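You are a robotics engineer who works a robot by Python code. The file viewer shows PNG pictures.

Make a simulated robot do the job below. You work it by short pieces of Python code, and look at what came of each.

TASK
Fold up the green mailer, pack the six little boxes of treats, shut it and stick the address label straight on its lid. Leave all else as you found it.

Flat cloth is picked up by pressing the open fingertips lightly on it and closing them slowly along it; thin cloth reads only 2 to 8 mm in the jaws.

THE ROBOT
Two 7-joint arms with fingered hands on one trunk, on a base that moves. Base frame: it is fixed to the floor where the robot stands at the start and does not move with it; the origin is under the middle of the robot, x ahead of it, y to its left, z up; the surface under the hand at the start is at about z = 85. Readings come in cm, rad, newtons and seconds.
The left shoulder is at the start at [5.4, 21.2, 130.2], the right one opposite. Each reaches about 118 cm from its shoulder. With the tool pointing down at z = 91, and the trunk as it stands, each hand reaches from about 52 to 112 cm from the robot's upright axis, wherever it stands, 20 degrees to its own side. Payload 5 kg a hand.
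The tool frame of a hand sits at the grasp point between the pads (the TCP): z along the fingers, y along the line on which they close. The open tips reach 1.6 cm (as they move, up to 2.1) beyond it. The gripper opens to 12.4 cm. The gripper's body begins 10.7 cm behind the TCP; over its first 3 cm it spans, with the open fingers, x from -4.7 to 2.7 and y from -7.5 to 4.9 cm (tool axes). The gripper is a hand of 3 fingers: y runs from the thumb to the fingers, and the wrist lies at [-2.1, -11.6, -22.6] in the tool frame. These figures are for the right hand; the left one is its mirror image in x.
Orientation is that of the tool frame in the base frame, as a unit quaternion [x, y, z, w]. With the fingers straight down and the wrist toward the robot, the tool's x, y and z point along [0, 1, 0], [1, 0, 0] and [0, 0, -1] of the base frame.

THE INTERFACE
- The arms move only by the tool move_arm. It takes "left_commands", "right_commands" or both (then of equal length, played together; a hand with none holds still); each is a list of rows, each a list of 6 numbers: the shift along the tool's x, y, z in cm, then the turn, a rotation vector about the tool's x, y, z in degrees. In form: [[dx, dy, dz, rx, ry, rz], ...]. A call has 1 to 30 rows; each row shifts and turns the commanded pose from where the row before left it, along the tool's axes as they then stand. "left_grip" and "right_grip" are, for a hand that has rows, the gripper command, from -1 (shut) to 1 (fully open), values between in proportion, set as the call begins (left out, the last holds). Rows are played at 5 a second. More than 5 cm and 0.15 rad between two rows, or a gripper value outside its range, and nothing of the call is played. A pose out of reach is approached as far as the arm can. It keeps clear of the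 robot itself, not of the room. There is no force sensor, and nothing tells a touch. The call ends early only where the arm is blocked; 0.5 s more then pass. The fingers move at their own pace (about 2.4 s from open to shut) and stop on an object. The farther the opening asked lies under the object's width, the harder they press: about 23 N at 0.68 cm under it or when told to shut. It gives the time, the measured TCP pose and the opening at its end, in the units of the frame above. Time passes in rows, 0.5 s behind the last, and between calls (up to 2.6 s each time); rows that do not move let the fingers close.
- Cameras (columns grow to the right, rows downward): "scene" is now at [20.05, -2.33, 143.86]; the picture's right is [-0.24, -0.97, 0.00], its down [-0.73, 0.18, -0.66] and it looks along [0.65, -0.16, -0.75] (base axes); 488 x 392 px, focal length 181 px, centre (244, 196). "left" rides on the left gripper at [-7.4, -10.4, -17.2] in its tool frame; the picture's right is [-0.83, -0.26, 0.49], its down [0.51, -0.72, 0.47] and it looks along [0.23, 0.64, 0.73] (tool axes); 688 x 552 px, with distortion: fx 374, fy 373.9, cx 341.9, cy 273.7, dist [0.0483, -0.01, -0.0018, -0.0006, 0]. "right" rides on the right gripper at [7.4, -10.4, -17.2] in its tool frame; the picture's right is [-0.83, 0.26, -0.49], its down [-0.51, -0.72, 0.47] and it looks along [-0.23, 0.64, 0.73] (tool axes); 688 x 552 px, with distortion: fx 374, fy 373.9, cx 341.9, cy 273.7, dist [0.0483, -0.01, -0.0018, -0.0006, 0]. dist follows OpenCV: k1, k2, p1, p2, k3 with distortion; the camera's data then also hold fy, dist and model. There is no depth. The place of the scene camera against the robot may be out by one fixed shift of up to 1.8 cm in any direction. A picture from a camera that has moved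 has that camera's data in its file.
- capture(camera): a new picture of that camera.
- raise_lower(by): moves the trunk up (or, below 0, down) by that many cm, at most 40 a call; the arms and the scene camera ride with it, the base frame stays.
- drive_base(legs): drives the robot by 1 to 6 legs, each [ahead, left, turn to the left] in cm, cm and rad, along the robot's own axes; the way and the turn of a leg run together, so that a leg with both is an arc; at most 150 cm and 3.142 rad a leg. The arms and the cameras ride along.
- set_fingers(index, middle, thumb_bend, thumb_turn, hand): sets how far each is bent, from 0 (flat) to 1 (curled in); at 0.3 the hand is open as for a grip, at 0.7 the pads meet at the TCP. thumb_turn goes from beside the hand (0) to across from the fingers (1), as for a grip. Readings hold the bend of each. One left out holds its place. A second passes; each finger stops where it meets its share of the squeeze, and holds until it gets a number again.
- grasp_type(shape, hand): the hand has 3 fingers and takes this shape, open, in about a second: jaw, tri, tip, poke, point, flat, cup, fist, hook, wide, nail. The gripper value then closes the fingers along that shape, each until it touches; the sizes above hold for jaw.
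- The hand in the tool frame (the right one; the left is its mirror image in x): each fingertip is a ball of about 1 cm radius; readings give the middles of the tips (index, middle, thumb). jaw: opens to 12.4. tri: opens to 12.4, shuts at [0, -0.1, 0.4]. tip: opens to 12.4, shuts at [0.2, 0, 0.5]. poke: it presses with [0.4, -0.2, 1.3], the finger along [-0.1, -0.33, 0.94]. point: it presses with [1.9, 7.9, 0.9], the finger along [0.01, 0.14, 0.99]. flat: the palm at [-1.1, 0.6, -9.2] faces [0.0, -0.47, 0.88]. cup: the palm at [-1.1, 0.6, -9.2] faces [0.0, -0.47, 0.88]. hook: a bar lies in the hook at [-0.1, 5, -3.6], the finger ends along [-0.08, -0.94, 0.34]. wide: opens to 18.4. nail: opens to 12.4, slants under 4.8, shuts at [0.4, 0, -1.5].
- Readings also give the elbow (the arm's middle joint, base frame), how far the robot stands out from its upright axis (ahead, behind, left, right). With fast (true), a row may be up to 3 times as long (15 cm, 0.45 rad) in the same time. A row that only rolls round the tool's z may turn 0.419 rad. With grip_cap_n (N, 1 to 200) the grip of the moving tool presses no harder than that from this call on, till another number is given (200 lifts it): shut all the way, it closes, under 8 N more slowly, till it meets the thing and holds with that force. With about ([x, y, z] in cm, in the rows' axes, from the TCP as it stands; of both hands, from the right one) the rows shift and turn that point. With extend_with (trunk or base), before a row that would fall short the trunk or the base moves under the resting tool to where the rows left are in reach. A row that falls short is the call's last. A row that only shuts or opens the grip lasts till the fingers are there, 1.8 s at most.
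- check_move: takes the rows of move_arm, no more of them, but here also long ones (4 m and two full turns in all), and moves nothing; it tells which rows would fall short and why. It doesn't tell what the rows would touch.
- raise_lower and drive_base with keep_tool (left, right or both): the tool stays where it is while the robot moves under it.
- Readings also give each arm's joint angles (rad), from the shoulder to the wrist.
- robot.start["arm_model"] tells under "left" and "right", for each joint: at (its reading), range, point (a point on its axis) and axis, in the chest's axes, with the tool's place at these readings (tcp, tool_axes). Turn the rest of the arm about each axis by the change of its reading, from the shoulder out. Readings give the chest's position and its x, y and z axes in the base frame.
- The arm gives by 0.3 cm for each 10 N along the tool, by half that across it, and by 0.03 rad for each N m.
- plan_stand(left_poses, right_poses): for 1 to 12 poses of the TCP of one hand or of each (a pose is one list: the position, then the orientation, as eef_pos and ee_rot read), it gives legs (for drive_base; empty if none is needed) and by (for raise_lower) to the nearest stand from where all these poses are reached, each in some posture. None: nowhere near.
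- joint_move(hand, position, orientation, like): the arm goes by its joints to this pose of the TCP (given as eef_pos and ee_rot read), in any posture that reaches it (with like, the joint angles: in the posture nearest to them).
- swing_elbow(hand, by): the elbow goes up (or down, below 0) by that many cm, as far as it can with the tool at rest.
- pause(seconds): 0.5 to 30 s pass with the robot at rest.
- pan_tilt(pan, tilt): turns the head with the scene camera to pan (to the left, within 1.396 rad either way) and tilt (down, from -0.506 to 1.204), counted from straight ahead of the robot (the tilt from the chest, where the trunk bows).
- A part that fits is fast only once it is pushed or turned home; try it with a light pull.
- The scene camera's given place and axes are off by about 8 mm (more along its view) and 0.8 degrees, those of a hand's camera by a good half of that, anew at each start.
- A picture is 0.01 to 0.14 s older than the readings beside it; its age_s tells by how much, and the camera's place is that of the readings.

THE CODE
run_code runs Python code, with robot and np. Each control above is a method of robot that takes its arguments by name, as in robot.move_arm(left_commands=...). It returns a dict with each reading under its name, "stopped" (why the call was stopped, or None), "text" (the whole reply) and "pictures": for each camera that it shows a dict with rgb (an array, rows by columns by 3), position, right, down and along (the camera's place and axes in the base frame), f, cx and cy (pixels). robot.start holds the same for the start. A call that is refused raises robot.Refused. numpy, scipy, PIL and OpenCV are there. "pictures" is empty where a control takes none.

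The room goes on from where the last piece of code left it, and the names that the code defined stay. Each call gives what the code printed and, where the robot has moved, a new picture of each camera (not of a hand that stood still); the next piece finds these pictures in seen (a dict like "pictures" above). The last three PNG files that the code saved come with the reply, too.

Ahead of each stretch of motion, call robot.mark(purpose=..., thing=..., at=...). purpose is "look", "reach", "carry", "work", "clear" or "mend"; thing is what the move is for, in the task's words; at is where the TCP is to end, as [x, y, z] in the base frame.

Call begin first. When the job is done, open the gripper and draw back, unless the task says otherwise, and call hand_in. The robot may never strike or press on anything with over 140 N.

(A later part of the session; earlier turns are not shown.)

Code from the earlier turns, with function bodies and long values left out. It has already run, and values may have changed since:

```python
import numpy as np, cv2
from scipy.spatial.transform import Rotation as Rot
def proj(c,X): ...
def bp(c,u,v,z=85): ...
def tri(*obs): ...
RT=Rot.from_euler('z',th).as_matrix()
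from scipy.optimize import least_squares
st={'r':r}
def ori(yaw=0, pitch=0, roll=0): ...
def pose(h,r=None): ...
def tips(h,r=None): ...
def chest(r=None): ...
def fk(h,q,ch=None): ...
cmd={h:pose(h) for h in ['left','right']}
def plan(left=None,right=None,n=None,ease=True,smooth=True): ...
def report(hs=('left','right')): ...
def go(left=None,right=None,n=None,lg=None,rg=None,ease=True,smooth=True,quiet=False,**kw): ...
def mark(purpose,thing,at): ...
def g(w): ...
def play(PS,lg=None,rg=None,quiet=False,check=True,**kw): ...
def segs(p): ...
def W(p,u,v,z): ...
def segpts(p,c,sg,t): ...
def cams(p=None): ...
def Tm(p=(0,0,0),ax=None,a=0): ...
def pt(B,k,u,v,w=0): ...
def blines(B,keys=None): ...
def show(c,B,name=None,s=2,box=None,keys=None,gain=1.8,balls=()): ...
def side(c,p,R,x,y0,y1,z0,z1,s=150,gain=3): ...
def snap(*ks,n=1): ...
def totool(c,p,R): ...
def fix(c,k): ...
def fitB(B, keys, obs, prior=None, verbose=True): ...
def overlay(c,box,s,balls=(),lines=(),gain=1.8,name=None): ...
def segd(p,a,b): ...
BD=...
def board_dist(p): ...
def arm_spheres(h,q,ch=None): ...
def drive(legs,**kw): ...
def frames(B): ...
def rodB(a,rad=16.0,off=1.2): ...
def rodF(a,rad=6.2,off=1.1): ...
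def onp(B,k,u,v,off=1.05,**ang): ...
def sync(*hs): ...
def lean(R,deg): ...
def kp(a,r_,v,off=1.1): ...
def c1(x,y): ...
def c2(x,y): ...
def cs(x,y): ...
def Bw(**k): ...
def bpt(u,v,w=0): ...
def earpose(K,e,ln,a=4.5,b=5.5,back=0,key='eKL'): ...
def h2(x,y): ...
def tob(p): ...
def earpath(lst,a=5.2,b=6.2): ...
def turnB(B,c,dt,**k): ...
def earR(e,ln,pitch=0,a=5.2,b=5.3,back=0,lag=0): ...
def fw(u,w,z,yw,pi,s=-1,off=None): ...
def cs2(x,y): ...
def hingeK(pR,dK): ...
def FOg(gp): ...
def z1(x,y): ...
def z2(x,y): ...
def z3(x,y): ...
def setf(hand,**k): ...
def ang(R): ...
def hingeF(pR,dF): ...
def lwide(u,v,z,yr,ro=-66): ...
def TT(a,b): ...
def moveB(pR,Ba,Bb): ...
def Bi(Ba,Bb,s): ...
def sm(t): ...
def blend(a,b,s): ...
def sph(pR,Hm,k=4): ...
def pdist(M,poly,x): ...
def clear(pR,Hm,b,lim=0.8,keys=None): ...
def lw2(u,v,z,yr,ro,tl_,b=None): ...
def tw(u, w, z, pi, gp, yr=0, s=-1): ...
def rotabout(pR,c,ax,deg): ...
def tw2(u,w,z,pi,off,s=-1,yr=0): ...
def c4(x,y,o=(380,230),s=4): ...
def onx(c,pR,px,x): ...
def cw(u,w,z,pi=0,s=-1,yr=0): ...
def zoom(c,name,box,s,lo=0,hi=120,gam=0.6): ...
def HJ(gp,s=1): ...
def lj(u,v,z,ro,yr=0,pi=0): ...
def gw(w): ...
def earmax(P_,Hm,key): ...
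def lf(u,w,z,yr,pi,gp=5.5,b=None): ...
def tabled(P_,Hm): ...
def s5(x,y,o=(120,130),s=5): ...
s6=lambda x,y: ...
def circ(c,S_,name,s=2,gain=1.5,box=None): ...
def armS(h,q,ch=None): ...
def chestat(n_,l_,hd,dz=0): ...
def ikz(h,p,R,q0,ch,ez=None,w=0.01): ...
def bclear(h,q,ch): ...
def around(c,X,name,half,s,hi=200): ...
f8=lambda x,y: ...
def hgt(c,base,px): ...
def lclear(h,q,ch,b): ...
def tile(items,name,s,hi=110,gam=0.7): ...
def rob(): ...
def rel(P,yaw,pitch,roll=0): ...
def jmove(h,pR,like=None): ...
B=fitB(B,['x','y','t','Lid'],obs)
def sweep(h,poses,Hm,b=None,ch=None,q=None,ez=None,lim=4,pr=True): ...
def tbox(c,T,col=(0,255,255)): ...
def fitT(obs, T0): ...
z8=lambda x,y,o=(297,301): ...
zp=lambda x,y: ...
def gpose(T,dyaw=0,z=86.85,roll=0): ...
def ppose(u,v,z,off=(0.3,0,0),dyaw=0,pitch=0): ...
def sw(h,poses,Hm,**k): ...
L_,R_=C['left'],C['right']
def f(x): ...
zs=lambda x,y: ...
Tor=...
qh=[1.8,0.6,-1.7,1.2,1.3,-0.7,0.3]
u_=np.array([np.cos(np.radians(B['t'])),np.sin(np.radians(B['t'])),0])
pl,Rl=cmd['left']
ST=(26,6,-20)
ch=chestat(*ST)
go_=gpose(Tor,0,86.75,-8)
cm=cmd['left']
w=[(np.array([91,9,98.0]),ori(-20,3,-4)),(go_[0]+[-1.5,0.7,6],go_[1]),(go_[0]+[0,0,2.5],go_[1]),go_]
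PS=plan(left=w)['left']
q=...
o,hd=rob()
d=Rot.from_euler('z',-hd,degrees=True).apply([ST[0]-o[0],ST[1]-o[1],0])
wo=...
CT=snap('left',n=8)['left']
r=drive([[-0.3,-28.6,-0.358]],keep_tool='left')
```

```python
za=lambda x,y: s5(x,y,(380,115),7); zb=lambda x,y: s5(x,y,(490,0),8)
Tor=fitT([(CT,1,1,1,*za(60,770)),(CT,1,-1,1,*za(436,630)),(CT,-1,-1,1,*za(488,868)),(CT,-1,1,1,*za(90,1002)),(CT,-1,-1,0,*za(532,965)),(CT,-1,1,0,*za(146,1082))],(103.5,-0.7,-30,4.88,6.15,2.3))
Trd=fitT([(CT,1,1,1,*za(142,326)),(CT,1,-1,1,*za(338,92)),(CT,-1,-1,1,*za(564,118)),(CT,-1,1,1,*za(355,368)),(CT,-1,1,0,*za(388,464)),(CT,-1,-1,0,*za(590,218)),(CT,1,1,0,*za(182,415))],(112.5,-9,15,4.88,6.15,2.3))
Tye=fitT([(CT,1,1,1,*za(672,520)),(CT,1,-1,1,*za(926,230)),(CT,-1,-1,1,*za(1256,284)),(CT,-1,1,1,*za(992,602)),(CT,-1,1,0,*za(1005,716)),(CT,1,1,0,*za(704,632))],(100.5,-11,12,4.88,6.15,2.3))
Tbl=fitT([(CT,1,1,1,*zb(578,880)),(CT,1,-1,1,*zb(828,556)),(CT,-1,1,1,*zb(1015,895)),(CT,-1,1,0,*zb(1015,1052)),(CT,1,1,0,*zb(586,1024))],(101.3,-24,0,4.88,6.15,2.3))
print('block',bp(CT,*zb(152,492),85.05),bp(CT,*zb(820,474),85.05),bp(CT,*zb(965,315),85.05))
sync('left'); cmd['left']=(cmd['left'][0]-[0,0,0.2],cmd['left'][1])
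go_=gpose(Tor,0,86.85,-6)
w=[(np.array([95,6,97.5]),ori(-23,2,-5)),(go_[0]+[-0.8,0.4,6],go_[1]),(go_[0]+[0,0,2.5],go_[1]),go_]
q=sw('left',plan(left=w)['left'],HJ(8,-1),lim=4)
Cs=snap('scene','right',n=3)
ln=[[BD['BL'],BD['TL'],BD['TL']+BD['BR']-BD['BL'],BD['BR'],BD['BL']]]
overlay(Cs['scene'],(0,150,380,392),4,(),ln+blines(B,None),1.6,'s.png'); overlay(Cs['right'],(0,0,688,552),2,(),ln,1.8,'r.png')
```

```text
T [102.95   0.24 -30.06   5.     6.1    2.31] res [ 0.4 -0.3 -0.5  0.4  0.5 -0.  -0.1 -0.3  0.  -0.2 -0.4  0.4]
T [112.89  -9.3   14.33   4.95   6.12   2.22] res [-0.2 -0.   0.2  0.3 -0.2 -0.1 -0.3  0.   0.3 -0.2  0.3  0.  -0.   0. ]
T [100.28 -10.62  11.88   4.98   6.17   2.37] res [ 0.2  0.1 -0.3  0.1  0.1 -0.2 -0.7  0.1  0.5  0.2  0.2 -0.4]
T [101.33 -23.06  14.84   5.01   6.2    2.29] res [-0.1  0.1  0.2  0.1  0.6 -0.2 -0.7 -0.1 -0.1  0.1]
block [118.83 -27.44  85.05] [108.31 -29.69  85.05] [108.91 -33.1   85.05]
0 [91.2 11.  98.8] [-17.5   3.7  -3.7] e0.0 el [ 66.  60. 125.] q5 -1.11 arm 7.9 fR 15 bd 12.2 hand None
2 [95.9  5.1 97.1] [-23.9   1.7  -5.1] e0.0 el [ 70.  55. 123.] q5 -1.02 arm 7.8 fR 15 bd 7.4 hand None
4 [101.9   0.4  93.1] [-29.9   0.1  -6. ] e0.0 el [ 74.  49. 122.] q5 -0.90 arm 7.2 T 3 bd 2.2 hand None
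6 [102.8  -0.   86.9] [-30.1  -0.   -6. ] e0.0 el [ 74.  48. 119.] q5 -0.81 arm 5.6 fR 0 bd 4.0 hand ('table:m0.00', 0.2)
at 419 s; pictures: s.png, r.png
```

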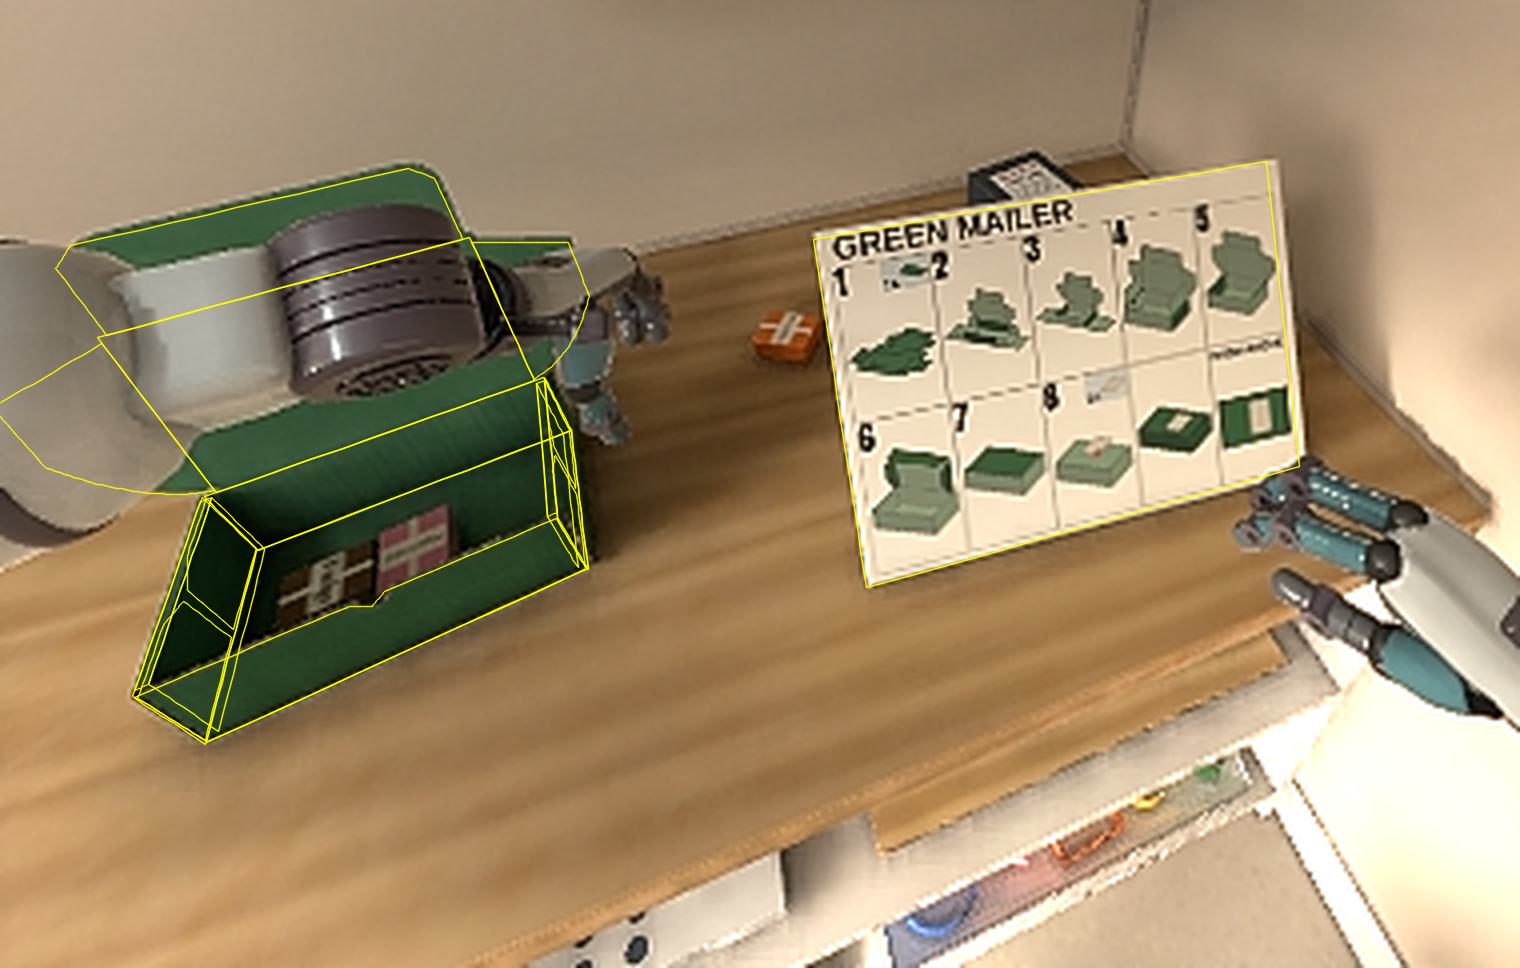

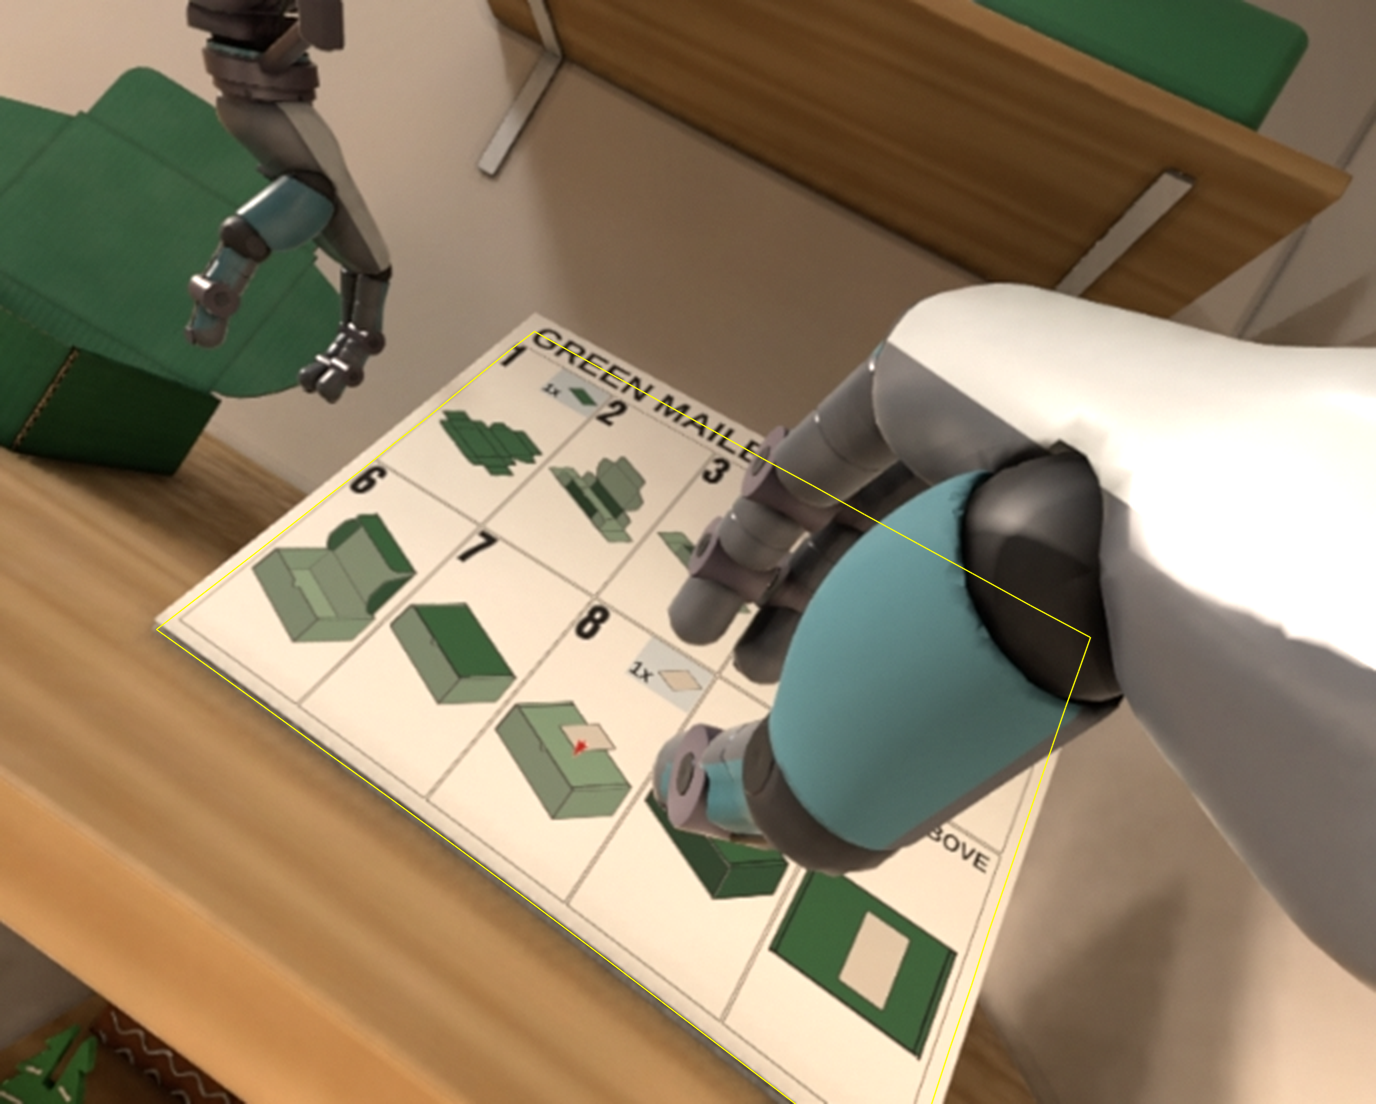

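```python
a=tri((Cs['right'],*h2(535,312)),(Cs['scene'],*s5(813,230,(0,150),4))); print(a)
b_=tri((Cs['right'],*h2(156,621)),(Cs['scene'],*s5(866,586,(0,150),4))); print(b_, BD)
BD['TL']=BD['TL']+np.array([0.6,0.2,0.8]); BD['BL']=BD['BL']+np.array([0.2,0.2,0])
go_=gpose(Tor,0,86.85,-7)
xt=go_[1][:,0]
w=[(np.array([96,9,96.5]),ori(-25,1,-6)),(go_[0]+2.6*xt+[0,0,5],go_[1]),(go_[0]+0.7*xt+[0,0,2.0],go_[1]),go_]
q=sweep('left',plan(left=w)['left'],HJ(8,-1),lim=4)
def placed(gR,T,u,v,layer,dyaw):
    # hand pose that sets the treat (gripped with hand yaw T[2]+dyaw) at box (u,v) with the jaw along u
    Rz=Rot.from_euler('z',B['t']-(T[2]+dyaw),degrees=True).as_matrix(); c=bpt(u,v,0)
    d=Rz@(gR[0]-np.array([T[0],T[1],85.05])); return (np.array([c[0],c[1],85.05+0.25+2.32*layer])+d,Rz@gR[1])
po=placed(go_,Tor,-0.3,-6.3,0,0)
cm=cmd['left']; cmd['left']=go_
w2=[(go_[0]+1.0*xt+[0,0,2.5],go_[1]),(go_[0]+3.0*xt+[-0.5,0.3,6],go_[1]),(np.array([95,10,97]),ori(-18,2,-7)),(np.array([88.5,19,98.3]),ori(0,4,-7)),(po[0]+[-0.4,-0.5,10.3],ori(B['t'],3,-7)),(po[0]+[0,0,5],po[1]),po]
PS=plan(left=w2); cmd['left']=cm
sw('left',PS['left'],HJ(5,-1),q=q,lim=4)
```

```text
(array([ 87.68,  -3.34, 111.79]), [0.2629104267703018, 0.26291042677031795])
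(array([72.85, -1.92, 85.57]), [0.09314313324358212, 0.0931431332435736]) {'BL': array([73. , -2. , 85.1]), 'TL': array([ 88.3,  -3.5, 110.6]), 'TR': array([ 85. , -45.4, 110.6]), 'BR': array([ 69.8, -43.9,  85.1])}
0 [91.9 12.  98.3] [-18.5   3.2  -4.1] e0.0 el [ 65.  61. 125.] q5 -1.06 arm 6.6 fR 15 bd 13.1 hand None
1 [94.7 10.  97.1] [-22.9   1.7  -5.3] e0.0 el [ 67.  59. 124.] q5 -0.98 arm 4.6 fR 15 bd 11.7 hand None
2 [97.9  7.6 95.7] [-26.    0.8  -6.2] e0.0 el [ 69.  56. 124.] q5 -0.92 arm 4.3 fR 15 bd 8.7 hand None
3 [101.8   5.1  94.1] [-27.9   0.4  -6.6] e0.0 el [ 72.  53. 123.] q5 -0.88 arm 4.6 fR 14 bd 6.1 hand None
4 [104.    2.7  92.1] [-29.7   0.1  -6.9] e0.0 el [ 73.  50. 122.] q5 -0.84 arm 4.7 fR 13 bd 5.0 hand None
5 [103.3   0.8  89.4] [-30.1  -0.   -7. ] e0.0 el [ 74.  48. 120.] q5 -0.82 arm 5.4 fR 0 bd 4.0 hand ('table:m0.00', 2.7)
6 [102.8  -0.   86.9] [-30.1  -0.   -7. ] e0.0 el [ 74.  48. 119.] q5 -0.80 arm 5.2 fR 0 bd 4.0 hand ('table:m0.00', 0.18)
0 [103.3   0.7  89.1] [-30.1  -0.   -7. ] e0.0 el [ 74.  48. 120.] q5 -0.82 arm 5.4 fR 0 bd 4.0 hand ('table:m0.00', 2.31)
2 [103.3   3.9  93.6] [-28.1   0.3  -7. ] e0.0 el [ 73.  51. 122.] q5 -0.86 arm 4.9 fR 13 bd 5.5 hand None
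4 [97.2  8.2 96.4] [-20.7   1.6  -7. ] e0.0 el [ 69.  57. 124.] q5 -0.97 arm 4.0 fR 15 bd 8.9 hand None
6 [91.  14.  97.9] [-9.3  3.  -6.9] e0.0 el [ 64.  62. 125.] q5 -1.11 arm 6.7 fR 15 bd 14.8 hand ('fR:m2.00', 3.54)
8 [88.6 21.6 98.2] [ 2.8  3.7 -7. ] e0.0 el [ 58.  66. 127.] q5 -1.19 arm 8.4 Lid 15 bd 19.9 hand ('s2R:t0.00', 3.38)
10 [89.3 27.1 96.2] [ 9.5  1.9 -7. ] e0.0 el [ 55.  67. 128.] q5 -1.15 arm 6.4 Lid 15 bd 22.5 hand ('Lid:m2.00', 2.93)
12 [89.6 27.3 89.5] [ 9.5 -0.  -7. ] e0.0 el [ 57.  67. 126.] q5 -1.07 arm 4.6 Lid 15 bd 21.4 hand ('K:m2.00', 1.44)
13 [89.6 27.3 87.1] [ 9.5 -0.  -7. ] e0.0 el [ 57.  66. 126.] q5 -1.04 arm 4.2 Lid 15 bd 21.1 hand ('table:m0.00', 0.4)
at 419 s; pictures: none, as the robot has not moved
```

```python
BD['TL']=np.array([88.6,-3.3,111.9])
mark('reach','orange box of treats',go_[0])
go(left=w,lg=g(7.8),quiet=True)
go(left=[go_],n=1,lg=-1,grip_cap_n=8)
C=snap('left',n=2); zoom(C['left'],'a.png',(200,200,480,480),3,hi=180)
```

```text
rows 1
left p [102.62  -0.14  87.17] dev [-0.19 -0.12  0.28] rot [0.09 0.08 0.04] gap 4.52 jaw elbow [ 74.03  47.93 119.62] 
   tips [[104.73, -2.49, 86.71], [106.02, -0.48, 86.52], [99.49, 1.64, 86.83]] tool [[-0.91, 3.01, 0.57], [1.48, 3.12, 0.47], [0.02, -3.6, 0.35]] 
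   q [1.583, 0.897, -1.531, 1.677, 0.941, -0.798, 0.848]
at 424 s; pictures: scene, left, a.png
```

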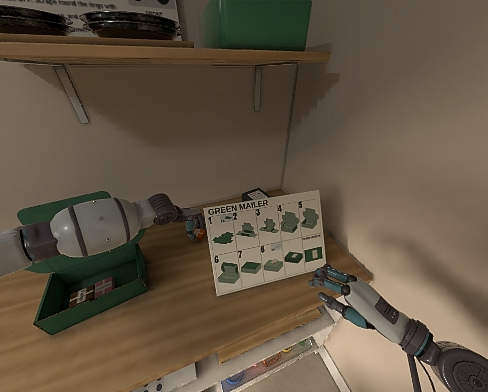

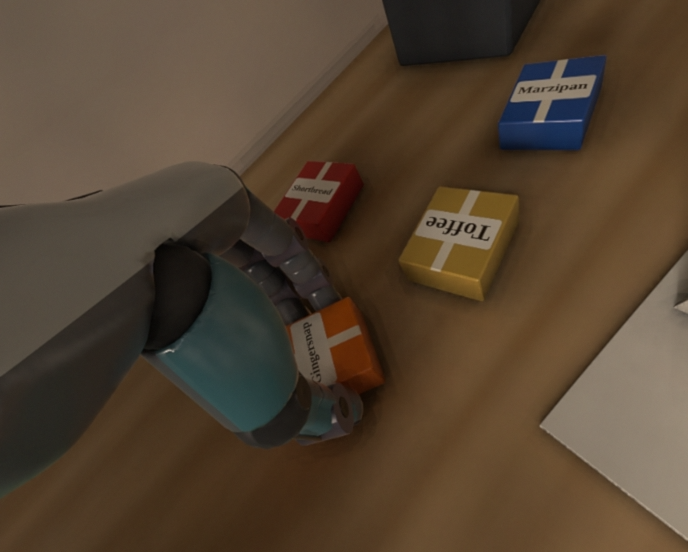

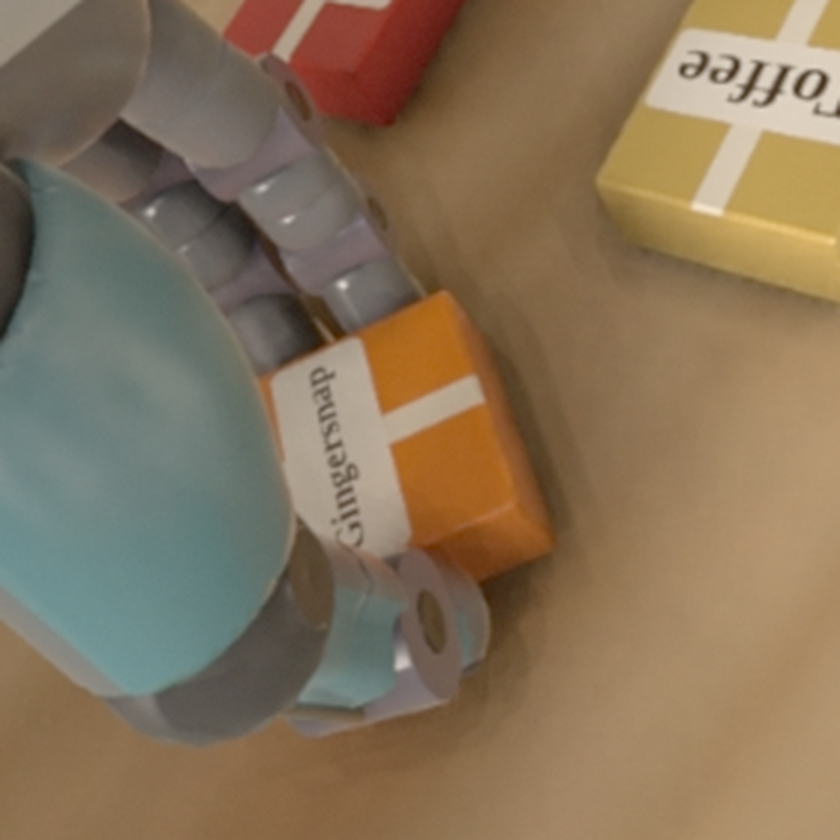

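```python
print(tob(bp(L_,*h2(662,603),87.55)),tob(bp(L_,*h2(757,805),85.25)),tob(bp(L_,*h2(380,935),85.25)))
CG=snap('left',n=4)['left']
pr_=tob(bp(L_,*h2(662,603),87.55))[1]; vo=min(pr_,tob(bp(L_,*h2(757,805),85.25))[1])-0.5-3.08; print(vo)
po=placed(go_,Tor,-0.4,vo,0,0)
w2[4]=(po[0]+[-0.4,-0.5,10.3],ori(B['t'],3,-7)); w2[5]=(po[0]+[0,0,5],po[1]); w2[6]=po
mark('carry','orange box of treats into the mailer',po[0])
go(left=w2)
C=snap('left',n=3); show(C['left'],B,'l.png',1.5,gain=2.5)
```

```text
[ 2.24 -2.4   2.35] [-3.9  -2.58  0.05] [-2.42 11.6   0.05]
-6.161278905663387
rows 14
left p [89.28 27.41 87.68] dev [-0.15 -0.01  0.54] rot [-0.05 -0.1  -0.02] gap 4.56 jaw elbow [ 57.16  66.13 125.93] 
   tips [[92.41, 26.95, 87.23], [92.1, 29.31, 87.0], [85.74, 26.79, 87.32]] tool [[-0.91, 3.01, 0.57], [1.49, 3.09, 0.51], [0.02, -3.6, 0.35]] 
   q [1.424, 1.447, -1.543, 2.183, 0.531, -1.038, 1.656]
at 427 s; pictures: scene, left, l.png
```

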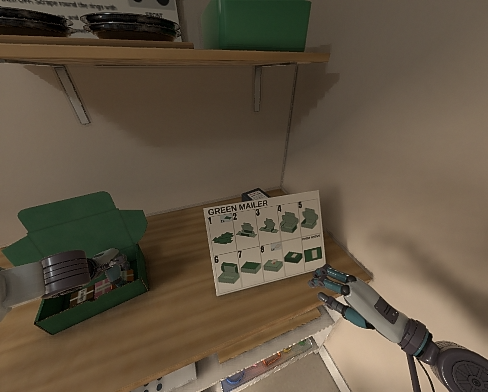

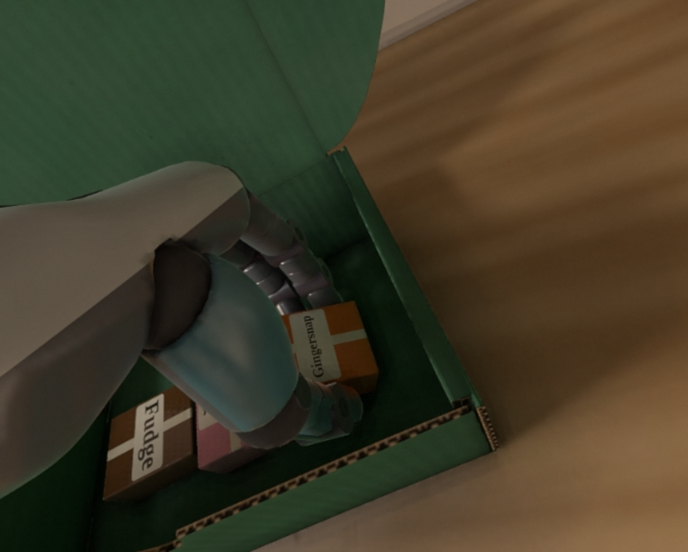

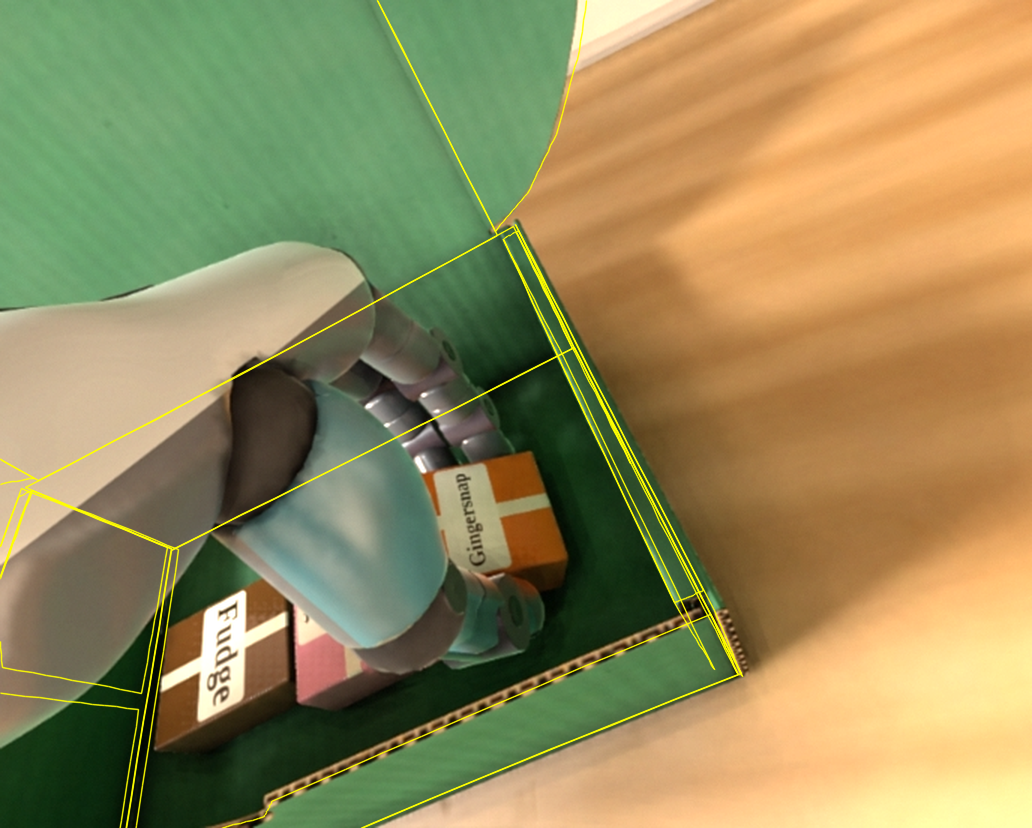

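```python
C=snap('left','scene',n=8); L2_=C['left']
zoom(L2_,'a.png',(80,270,420,520),4,hi=110,gam=0.6)
zoom(C['scene'],'s.png',(50,240,170,330),10,hi=130,gam=0.6)
```

```text
at 427 s; pictures: a.png, s.png
```

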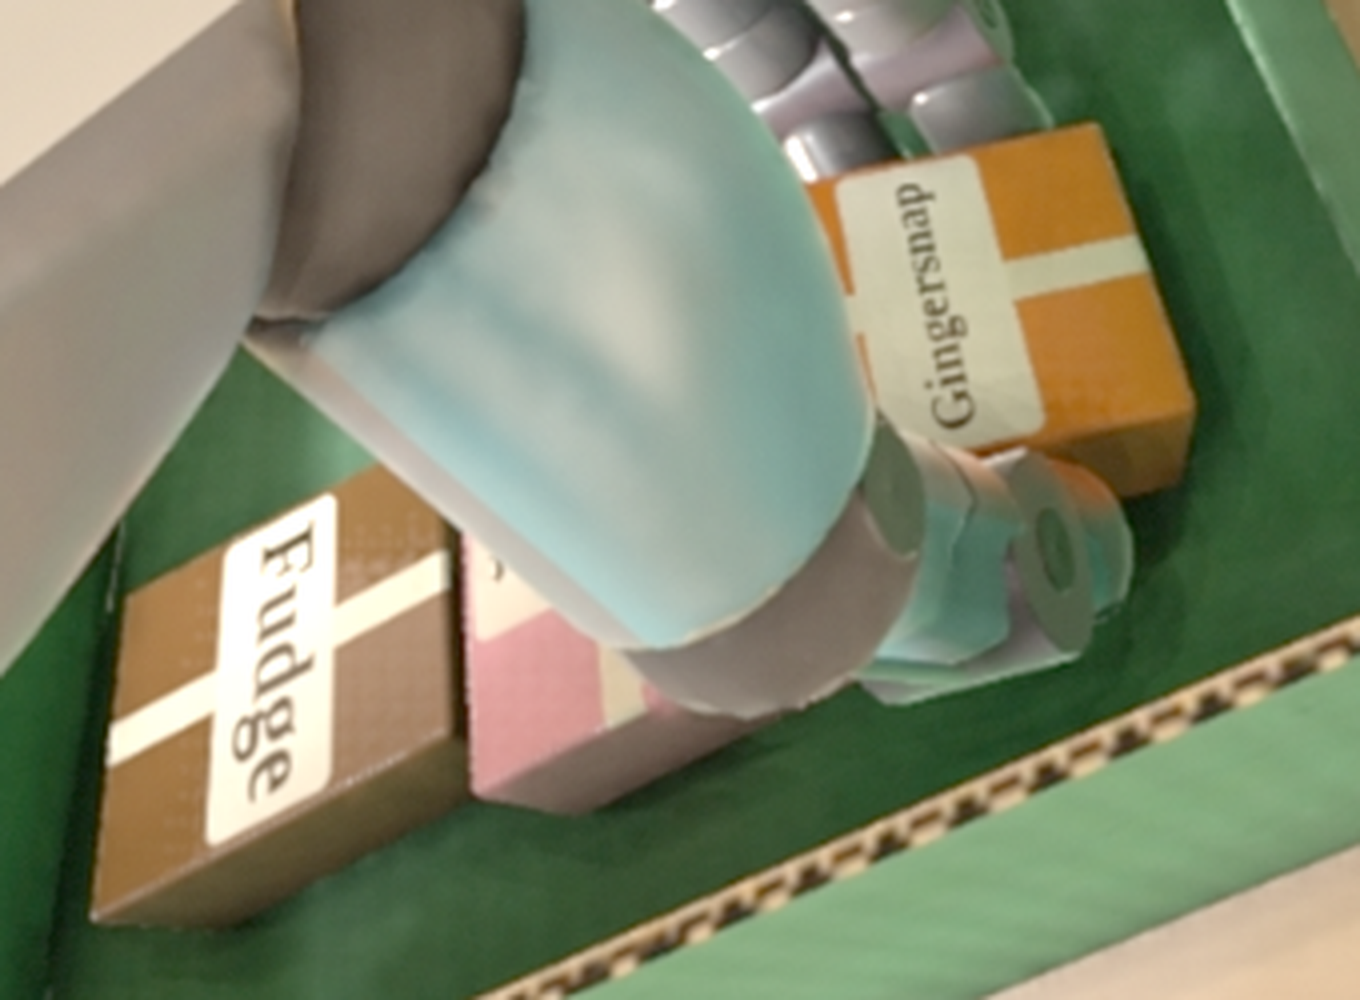

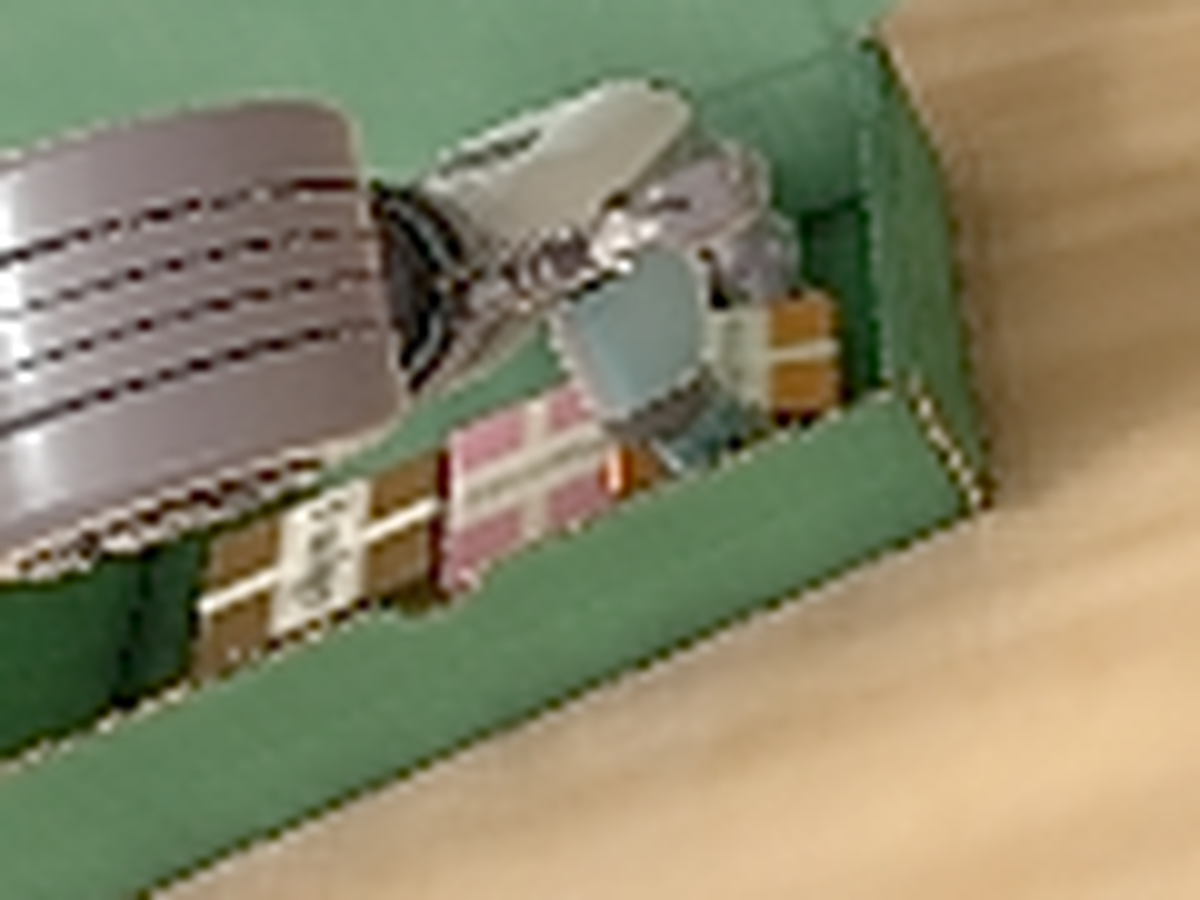

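```python
z4=lambda x,y: s5(x,y,(80,270),4)
def fit6(obs,x0,dims):
    def M(x): 
        Rm=Rot.from_euler('z',B['t']+x[3],degrees=True).as_matrix()@Rot.from_euler('x',x[4],degrees=True).as_matrix(); return bpt(x[0],x[1],x[2]),Rm
    def f(x):
        c0,Rm=M(x); return np.r_[np.ravel([proj(c,c0+Rm@(np.array([i,j,k])*np.array(dims)/2))-[px,py] for c,i,j,k,px,py in obs]),(x-x0)*[0,0,1.0,0.05,0.02]]
    s=least_squares(f,np.array(x0,float)); print(s.x.round(2),s.fun[:2*len(obs)].round(1)); c0,Rm=M(s.x)
    print('  corners v,w',[tob(c0+Rm@(np.array([0,j,k])*np.array(dims)/2))[1:].round(2).tolist() for j in (1,-1) for k in (1,-1)]); return s.x
fit6([(L2_,1,-1,1,*z4(1097,124)),(L2_,-1,-1,1,*z4(1194,404)),(L2_,-1,-1,-1,*z4(1183,481)),(L2_,0.95,0.35,1,*z4(838,179)),(L2_,0.95,-0.35,1,*z4(974,153))],np.array([-0.5,-6.2,1.7,0,22]),(4.95,6.15,2.3))
fit6([(L2_,-1,1,1,*z4(472,793)),(L2_,-1,1,-1,*z4(573,812))],np.array([-0.8,0,1.2,0,0]),(6.15,4.95,2.3))
fit6([(L2_,1,1,1,*z4(128,597)),(L2_,-1,1,1,*z4(92,917)),(L2_,-1,-1,1,*z4(455,733)),(L2_,-1,1,-1,*z4(215,928))],np.array([-0.8,6,1.2,0,0]),(4.95,6.15,2.3))
print([tob(x).round(2) for x in tips('left')])
```

```text
[-0.57 -5.73  2.37 -0.91 24.07] [ 0.2 -0.2  0.2  0.3 -0.5 -0.6 -0.3  0.4  0.3  0.1]
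  corners v,w [[-3.39, 4.67], [-2.45, 2.57], [-9.01, 2.17], [-8.07, 0.07]]
[-0.76  0.24  1.    0.45 -0.4 ] [-0.1 -0.2  0.1  0.2]
  corners v,w [[2.73, 2.13], [2.71, -0.17], [-2.22, 2.16], [-2.24, -0.14]]
[-0.59  6.26  1.    2.87  1.51] [-0.  -0.2  0.1 -0.1 -0.1 -0.  -0.1  0.3]
  corners v,w [[9.3, 2.23], [9.36, -0.07], [3.16, 2.07], [3.22, -0.23]]
[array([ 2.46, -7.42,  2.03]), array([ 2.54, -5.03,  1.8 ]), array([-4.15, -6.47,  2.12])]
at 427 s; pictures: none, as the robot has not moved
```

```python
v_=np.array([-u_[1],u_[0],0])
p,R=cmd['left']
mark('mend','orange box of treats: off the edge of the pink one',p-0.7*v_+[0,0,-0.35])
play({'left':[(p-0.4*v_+[0,0,0.25],R),(p-0.75*v_+[0,0,0.15],R),(p-0.75*v_+[0,0,-0.15],R),(p-0.75*v_+[0,0,-0.35],R)]})
mark('clear','orange box of treats',p+[0,0,10])
go(left=[cmd['left']],n=1,lg=g(6.8),quiet=True); print(st['r']['left_fingertips'])
C=snap('left',n=4); zoom(C['left'],'a.png',(80,270,420,520),3,hi=110,gam=0.6)
# plan the next picks (no motion)
for dz in (0,):
  for stand in [(21.3,6.4,-19.2),(27,4.5,-19.2),(28,4,-25)]:
    ch=chestat(*stand,dz=dz); print(stand,dz)
    for nm,T,dy,ro in (('rd',Trd,-90,0),('rd',Trd,-90,8),('ye',Tye,-90,0),('ye',Tye,-90,-10),('bl',Tbl,-90,-12),('bl',Tbl,-180,0)):
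        o=[]
        for ez in (120,128,136):
            q,e=ikz('left',*gpose(T,dy,86.9,ro),qh if dy>-100 else [1.9,0.6,-1.7,0.9,2.2,-1.3,-1.0],ch,ez); o.append('ez%.0f e%.1f bd%.1f lid%.1f q5%.1f'%(fk('left',q,ch)[2][3][2],e,bclear('left',q,ch),lclear('left',q,ch,B),q[5]))
        print('  ',nm,round(T[2]+dy),ro,' | '.join(o))
```

```text
rows 4
left p [89.49 26.9  87.04] dev [-0.07  0.21  0.25] rot [-0.19  0.12  0.13] gap 4.54 jaw elbow [ 57.19  65.93 125.44] 
   tips [[92.62, 26.44, 86.58], [92.29, 28.81, 86.34], [85.94, 26.27, 86.7]] tool [[-0.91, 3.01, 0.57], [1.49, 3.09, 0.51], [0.02, -3.6, 0.35]] 
   q [1.415, 1.429, -1.541, 2.18, 0.52, -1.045, 1.67]
[[-0.94, 4.33, 0.49], [1.58, 4.84, 0.53], [0.02, -4.47, 0.43]]
(21.3, 6.4, -19.2) 0
   rd -76 0 ez120 e0.0 bd11.7 lid1.1 q5-0.8 | ez128 e0.0 bd11.7 lid3.9 q5-0.6 | ez132 e0.1 bd11.2 lid5.7 q5-0.5
   rd -76 8 ez120 e0.0 bd10.6 lid1.7 q5-0.7 | ez128 e0.0 bd10.6 lid4.3 q5-0.5 | ez135 e0.0 bd10.0 lid6.8 q5-0.4
   ye -78 0 ez120 e0.0 bd3.2 lid4.9 q5-0.7 | ez128 e0.0 bd3.2 lid6.2 q5-0.5 | ez136 e0.0 bd3.2 lid8.2 q5-0.3
   ye -78 -10 ez120 e0.0 bd5.4 lid2.8 q5-0.8 | ez128 e0.0 bd5.4 lid4.4 q5-0.6 | ez135 e0.0 bd5.4 lid6.4 q5-0.5
   bl -75 -12 ez120 e0.0 bd1.1 lid9.2 q5-0.8 | ez128 e0.0 bd1.5 lid11.7 q5-0.6 | ez132 e0.1 bd1.6 lid13.3 q5-0.5
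   bl -165 0 ez120 e1.5 bd-1.7 lid23.2 q5-1.7 | ez120 e1.5 bd-1.6 lid23.2 q5-1.7 | ez122 e1.5 bd-0.9 lid23.6 q5-1.8
(27, 4.5, -19.2) 0
   rd -76 0 ez120 e0.0 bd13.9 lid0.3 q5-0.8 | ez128 e0.0 bd13.9 lid2.1 q5-0.6 | ez136 e0.0 bd13.4 lid5.8 q5-0.4
   rd -76 8 ez120 e0.0 bd12.1 lid0.6 q5-0.7 | ez128 e0.0 bd12.2 lid2.6 q5-0.5 | ez136 e0.0 bd11.8 lid6.0 q5-0.3
   ye -78 0 ez120 e0.0 bd3.2 lid3.7 q5-0.7 | ez128 e0.0 bd3.2 lid5.0 q5-0.5 | ez136 e0.0 bd3.2 lid7.1 q5-0.3
   ye -78 -10 ez120 e0.0 bd5.4 lid1.6 q5-0.8 | ez128 e0.0 bd5.4 lid3.2 q5-0.6 | ez136 e0.0 bd5.4 lid5.7 q5-0.4
   bl -75 -12 ez120 e0.0 bd3.4 lid7.0 q5-0.7 | ez128 e0.0 bd3.8 lid9.9 q5-0.5 | ez135 e0.0 bd4.0 lid13.2 q5-0.4
   bl -165 0 ez120 e0.0 bd2.4 lid16.8 q5-1.6 | ez128 e0.0 bd5.5 lid21.9 q5-1.4 | ez128 e0.2 bd5.6 lid21.9 q5-1.4
(28, 4, -25) 0
   rd -76 0 ez120 e0.0 bd13.9 lid-0.1 q5-0.7 | ez128 e0.0 bd13.9 lid1.3 q5-0.5 | ez136 e0.0 bd13.9 lid5.0 q5-0.4
   rd -76 8 ez120 e0.0 bd12.5 lid0.3 q5-0.7 | ez128 e0.0 bd12.5 lid1.8 q5-0.5 | ez136 e0.0 bd12.5 lid5.2 q5-0.3
   ye -78 0 ez120 e0.0 bd3.2 lid3.1 q5-0.7 | ez128 e0.0 bd3.2 lid4.1 q5-0.5 | ez136 e0.0 bd3.2 lid6.4 q5-0.3
   ye -78 -10 ez120 e0.0 bd5.4 lid1.1 q5-0.7 | ez128 e0.0 bd5.4 lid2.4 q5-0.5 | ez136 e0.0 bd5.4 lid5.1 q5-0.4
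   bl -75 -12 ez120 e0.0 bd4.3 lid6.2 q5-0.7 | ez128 e0.0 bd4.7 lid9.2 q5-0.5 | ez136 e0.0 bd5.1 lid12.8 q5-0.3
   bl -165 0 ez120 e0.0 bd5.1 lid12.8 q5-1.5 | ez128 e0.0 bd7.3 lid17.7 q5-1.4 | ez131 e0.1 bd7.8 lid21.6 q5-1.3
at 430 s; pictures: scene, left, a.png
```

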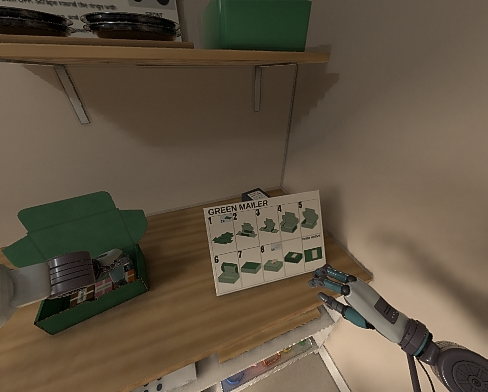

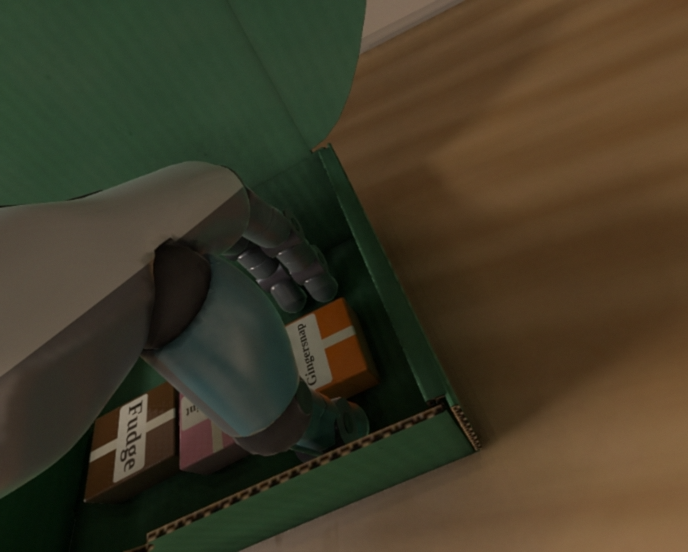

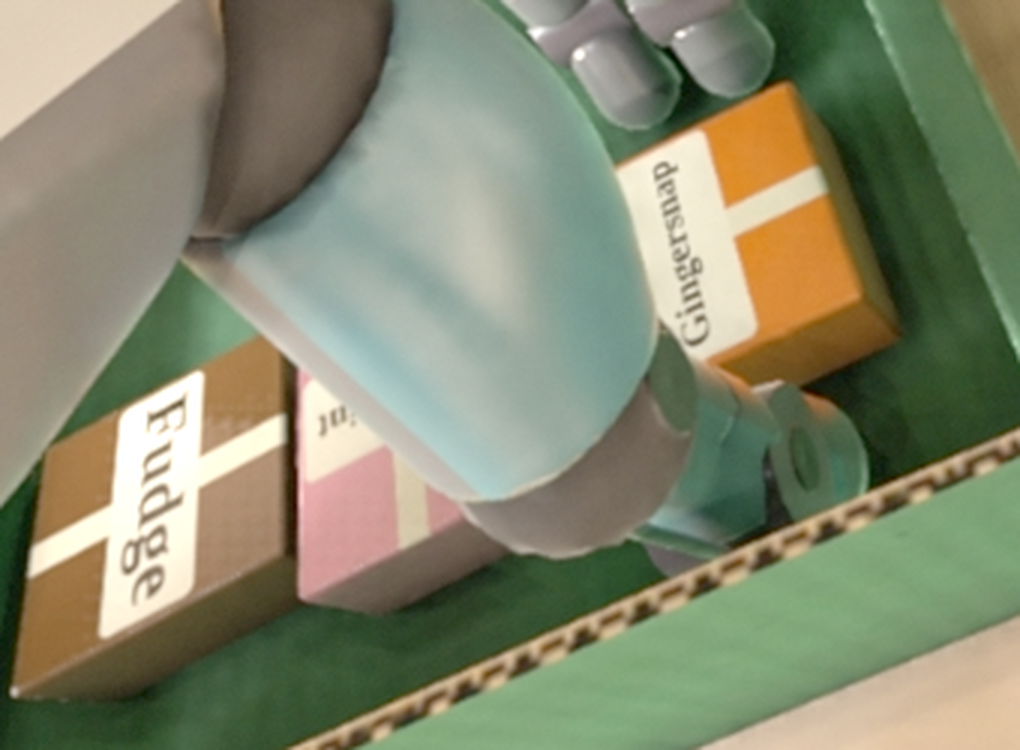

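```python
p,R=cmd['left']
wo=[(p+[0,0,5],ori(B['t'],1,-5)),(p+[-0.6,-0.5,11],ori(6,4,-4)),(np.array([89,17,98.5]),ori(-12,3,-3))]
gy=gpose(Tye,-90,86.85,-6)
w=[(np.array([93,6,97]),ori(-40,1,-3)),(np.array([99.5,-2.5,93.8]),ori(-65,0,-5)),(gy[0]+[0.8,2.2,3.6],ori(-77,0,-6)),(gy[0]+[0.2,0.2,2.0],gy[1]),gy]
sw('left',plan(left=wo)['left'],HJ(6.8,-1),lim=3)
def planfrom(h,start,wps,**k):
    cm=cmd[h]; cmd[h]=start
    try: return plan(**{h:wps},**k)[h]
    finally: cmd[h]=cm
q,e=ikz('left',*wo[-1],st['r']['left_joint angles'],chest(),136); print(q,e,fk('left',q)[2][3])
qy=sweep('left',planfrom('left',wo[-1],w),HJ(9,-1),q=q,lim=3)
```

```text
0 [89.6 26.7 89.6] [ 9.5  0.6 -5.9] e0.0 el [ 57.  66. 126.] q5 -1.10 arm 4.9 Lid 15 bd 20.4 hand ('K:m2.00', 1.08)
2 [89.  26.2 97.7] [ 6.1  3.9 -4. ] e0.0 el [ 56.  67. 128.] q5 -1.19 arm 7.5 Lid 15 bd 21.8 hand None
4 [89.  20.6 98.5] [-7.2  3.3 -3.2] e0.0 el [ 58.  65. 127.] q5 -1.12 arm 8.0 Lid 15 bd 19.7 hand None
5 [89.  17.  98.5] [-12.   3.  -3.] e0.0 el [ 61.  64. 126.] q5 -1.12 arm 8.5 fR 15 bd 17.5 hand None
[ 2.43  1.27 -2.39  2.27  0.71 -0.96  1.48] 0.001113054239649696 [ 63.02  61.81 135.89]
0 [89.4 15.1 98.4] [-16.7   2.7  -2.9] e0.0 el [ 64.  61. 137.] q5 -0.90 arm 8.3 fR 15 bd 15.5 hand None
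1 [90.1 12.7 98.2] [-22.5   2.3  -2.9] e0.0 el [ 66.  59. 138.] q5 -0.82 arm 7.9 fR 15 bd 13.2 hand None
2 [91.1 10.  97.8] [-29.3   1.8  -2.9] e0.0 el [ 68.  56. 139.] q5 -0.72 arm 7.9 fR 15 bd 10.8 hand None
3 [92.4  7.2 97.2] [-36.7   1.2  -2.9] e0.0 el [ 70.  53. 140.] q5 -0.60 arm 8.5 fR 15 bd 8.6 hand None
4 [94.   4.5 96.6] [-44.5   0.8  -3.3] e0.0 el [ 72.  50. 142.] q5 -0.46 arm 9.7 fR 14 bd 7.4 hand None
5 [96.4  1.9 95.7] [-52.4   0.4  -3.9] e0.0 el [ 74.  47. 141.] q5 -0.36 arm 9.3 fR 13 bd 7.7 hand None
6 [98.6 -0.7 94.6] [-60.2   0.1  -4.6] e0.0 el [ 76.  45. 137.] q5 -0.44 arm 7.2 T 3 bd 6.2 hand None
7 [99.9 -3.7 93.2] [-67.7  -0.   -5.2] e0.0 el [ 77.  43. 133.] q5 -0.52 arm 5.4 T 3 bd 4.8 hand None
8 [100.7  -7.2  91.3] [-74.4  -0.   -5.8] e0.0 el [ 79.  39. 130.] q5 -0.60 arm 4.6 T 4 bd 4.1 hand None
9 [100.4 -10.2  89.4] [-77.8  -0.   -6. ] e0.0 el [ 80.  36. 128.] q5 -0.62 arm 5.6 T 4 bd 3.7 hand ('table:m0.00', 2.72)
10 [100.  -10.7  86.9] [-78.1   0.   -6. ] e0.0 el [ 80.  36. 127.] q5 -0.60 arm 4.8 fR 3 bd 4.5 hand ('table:m0.00', 0.22)
at 430 s; pictures: none, as the robot has not moved
```

```python
mark('reach','yellow box of treats',gy[0])
go(left=wo,quiet=True)
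el=(RT.T@np.array(st['r']['left_elbow']))[2]
st['r']=robot.swing_elbow(hand='left',by=float(135-el)); report(['left'])
go(left=w[:3],lg=g(9))
C=snap('left','scene',n=3); op=around(C['left'],[100.3,-10.6,86.5],'a.png',75,7); print(op)
circ(C['scene'],armS('left',st['r']['left_joint angles']),'s.png',3,box=(0,120,340,340))
sweep('left',w[2:],HJ(9,-1),lim=3)
```

```text
left p [88.85 17.07 98.68] dev [-0.15  0.07  0.18] rot [-0.06  0.02 -0.17] gap 6.85 jaw elbow [ 62.85  61.9  135.59] 
   tips [[92.9, 15.23, 98.47], [93.5, 17.69, 98.28], [84.5, 17.99, 98.02]] tool [[-0.94, 4.33, 0.49], [1.6, 4.4, 0.55], [0.02, -4.47, 0.43]] 
   q [2.433, 1.283, -2.372, 2.286, 0.726, -0.976, 1.461]
rows 10
left p [100.57  -8.54  90.69] dev [-0.22 -0.06  0.21] rot [ 0.29  0.16 -0.24] gap 9.01 jaw elbow [ 79.36  38.41 128.31] 
   tips [[100.88, -14.0, 90.21], [103.24, -13.54, 90.07], [99.29, -3.02, 90.38]] tool [[-0.85, 5.4, 0.54], [1.55, 5.47, 0.43], [0.01, -5.66, 0.34]] 
   q [1.908, 0.7, -1.899, 1.426, 2.014, -0.661, -0.503]
(275, 269)
0 [100.8  -8.5  90.5] [-77.   0.  -6.] e0.0 el [ 79.  38. 128.] q5 -0.65 arm 4.5 T 4 bd 4.2 hand None
1 [100.2 -10.5  88.9] [-78.1   0.   -6. ] e0.0 el [ 80.  37. 127.] q5 -0.64 arm 5.6 fR 3 bd 3.8 hand ('table:m0.00', 2.22)
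2 [100.  -10.7  86.9] [-78.1   0.   -6. ] e0.0 el [ 80.  36. 126.] q5 -0.62 arm 4.5 fR 3 bd 4.5 hand ('table:m0.00', 0.22)
at 437 s; pictures: scene, left, a.png, s.png
```

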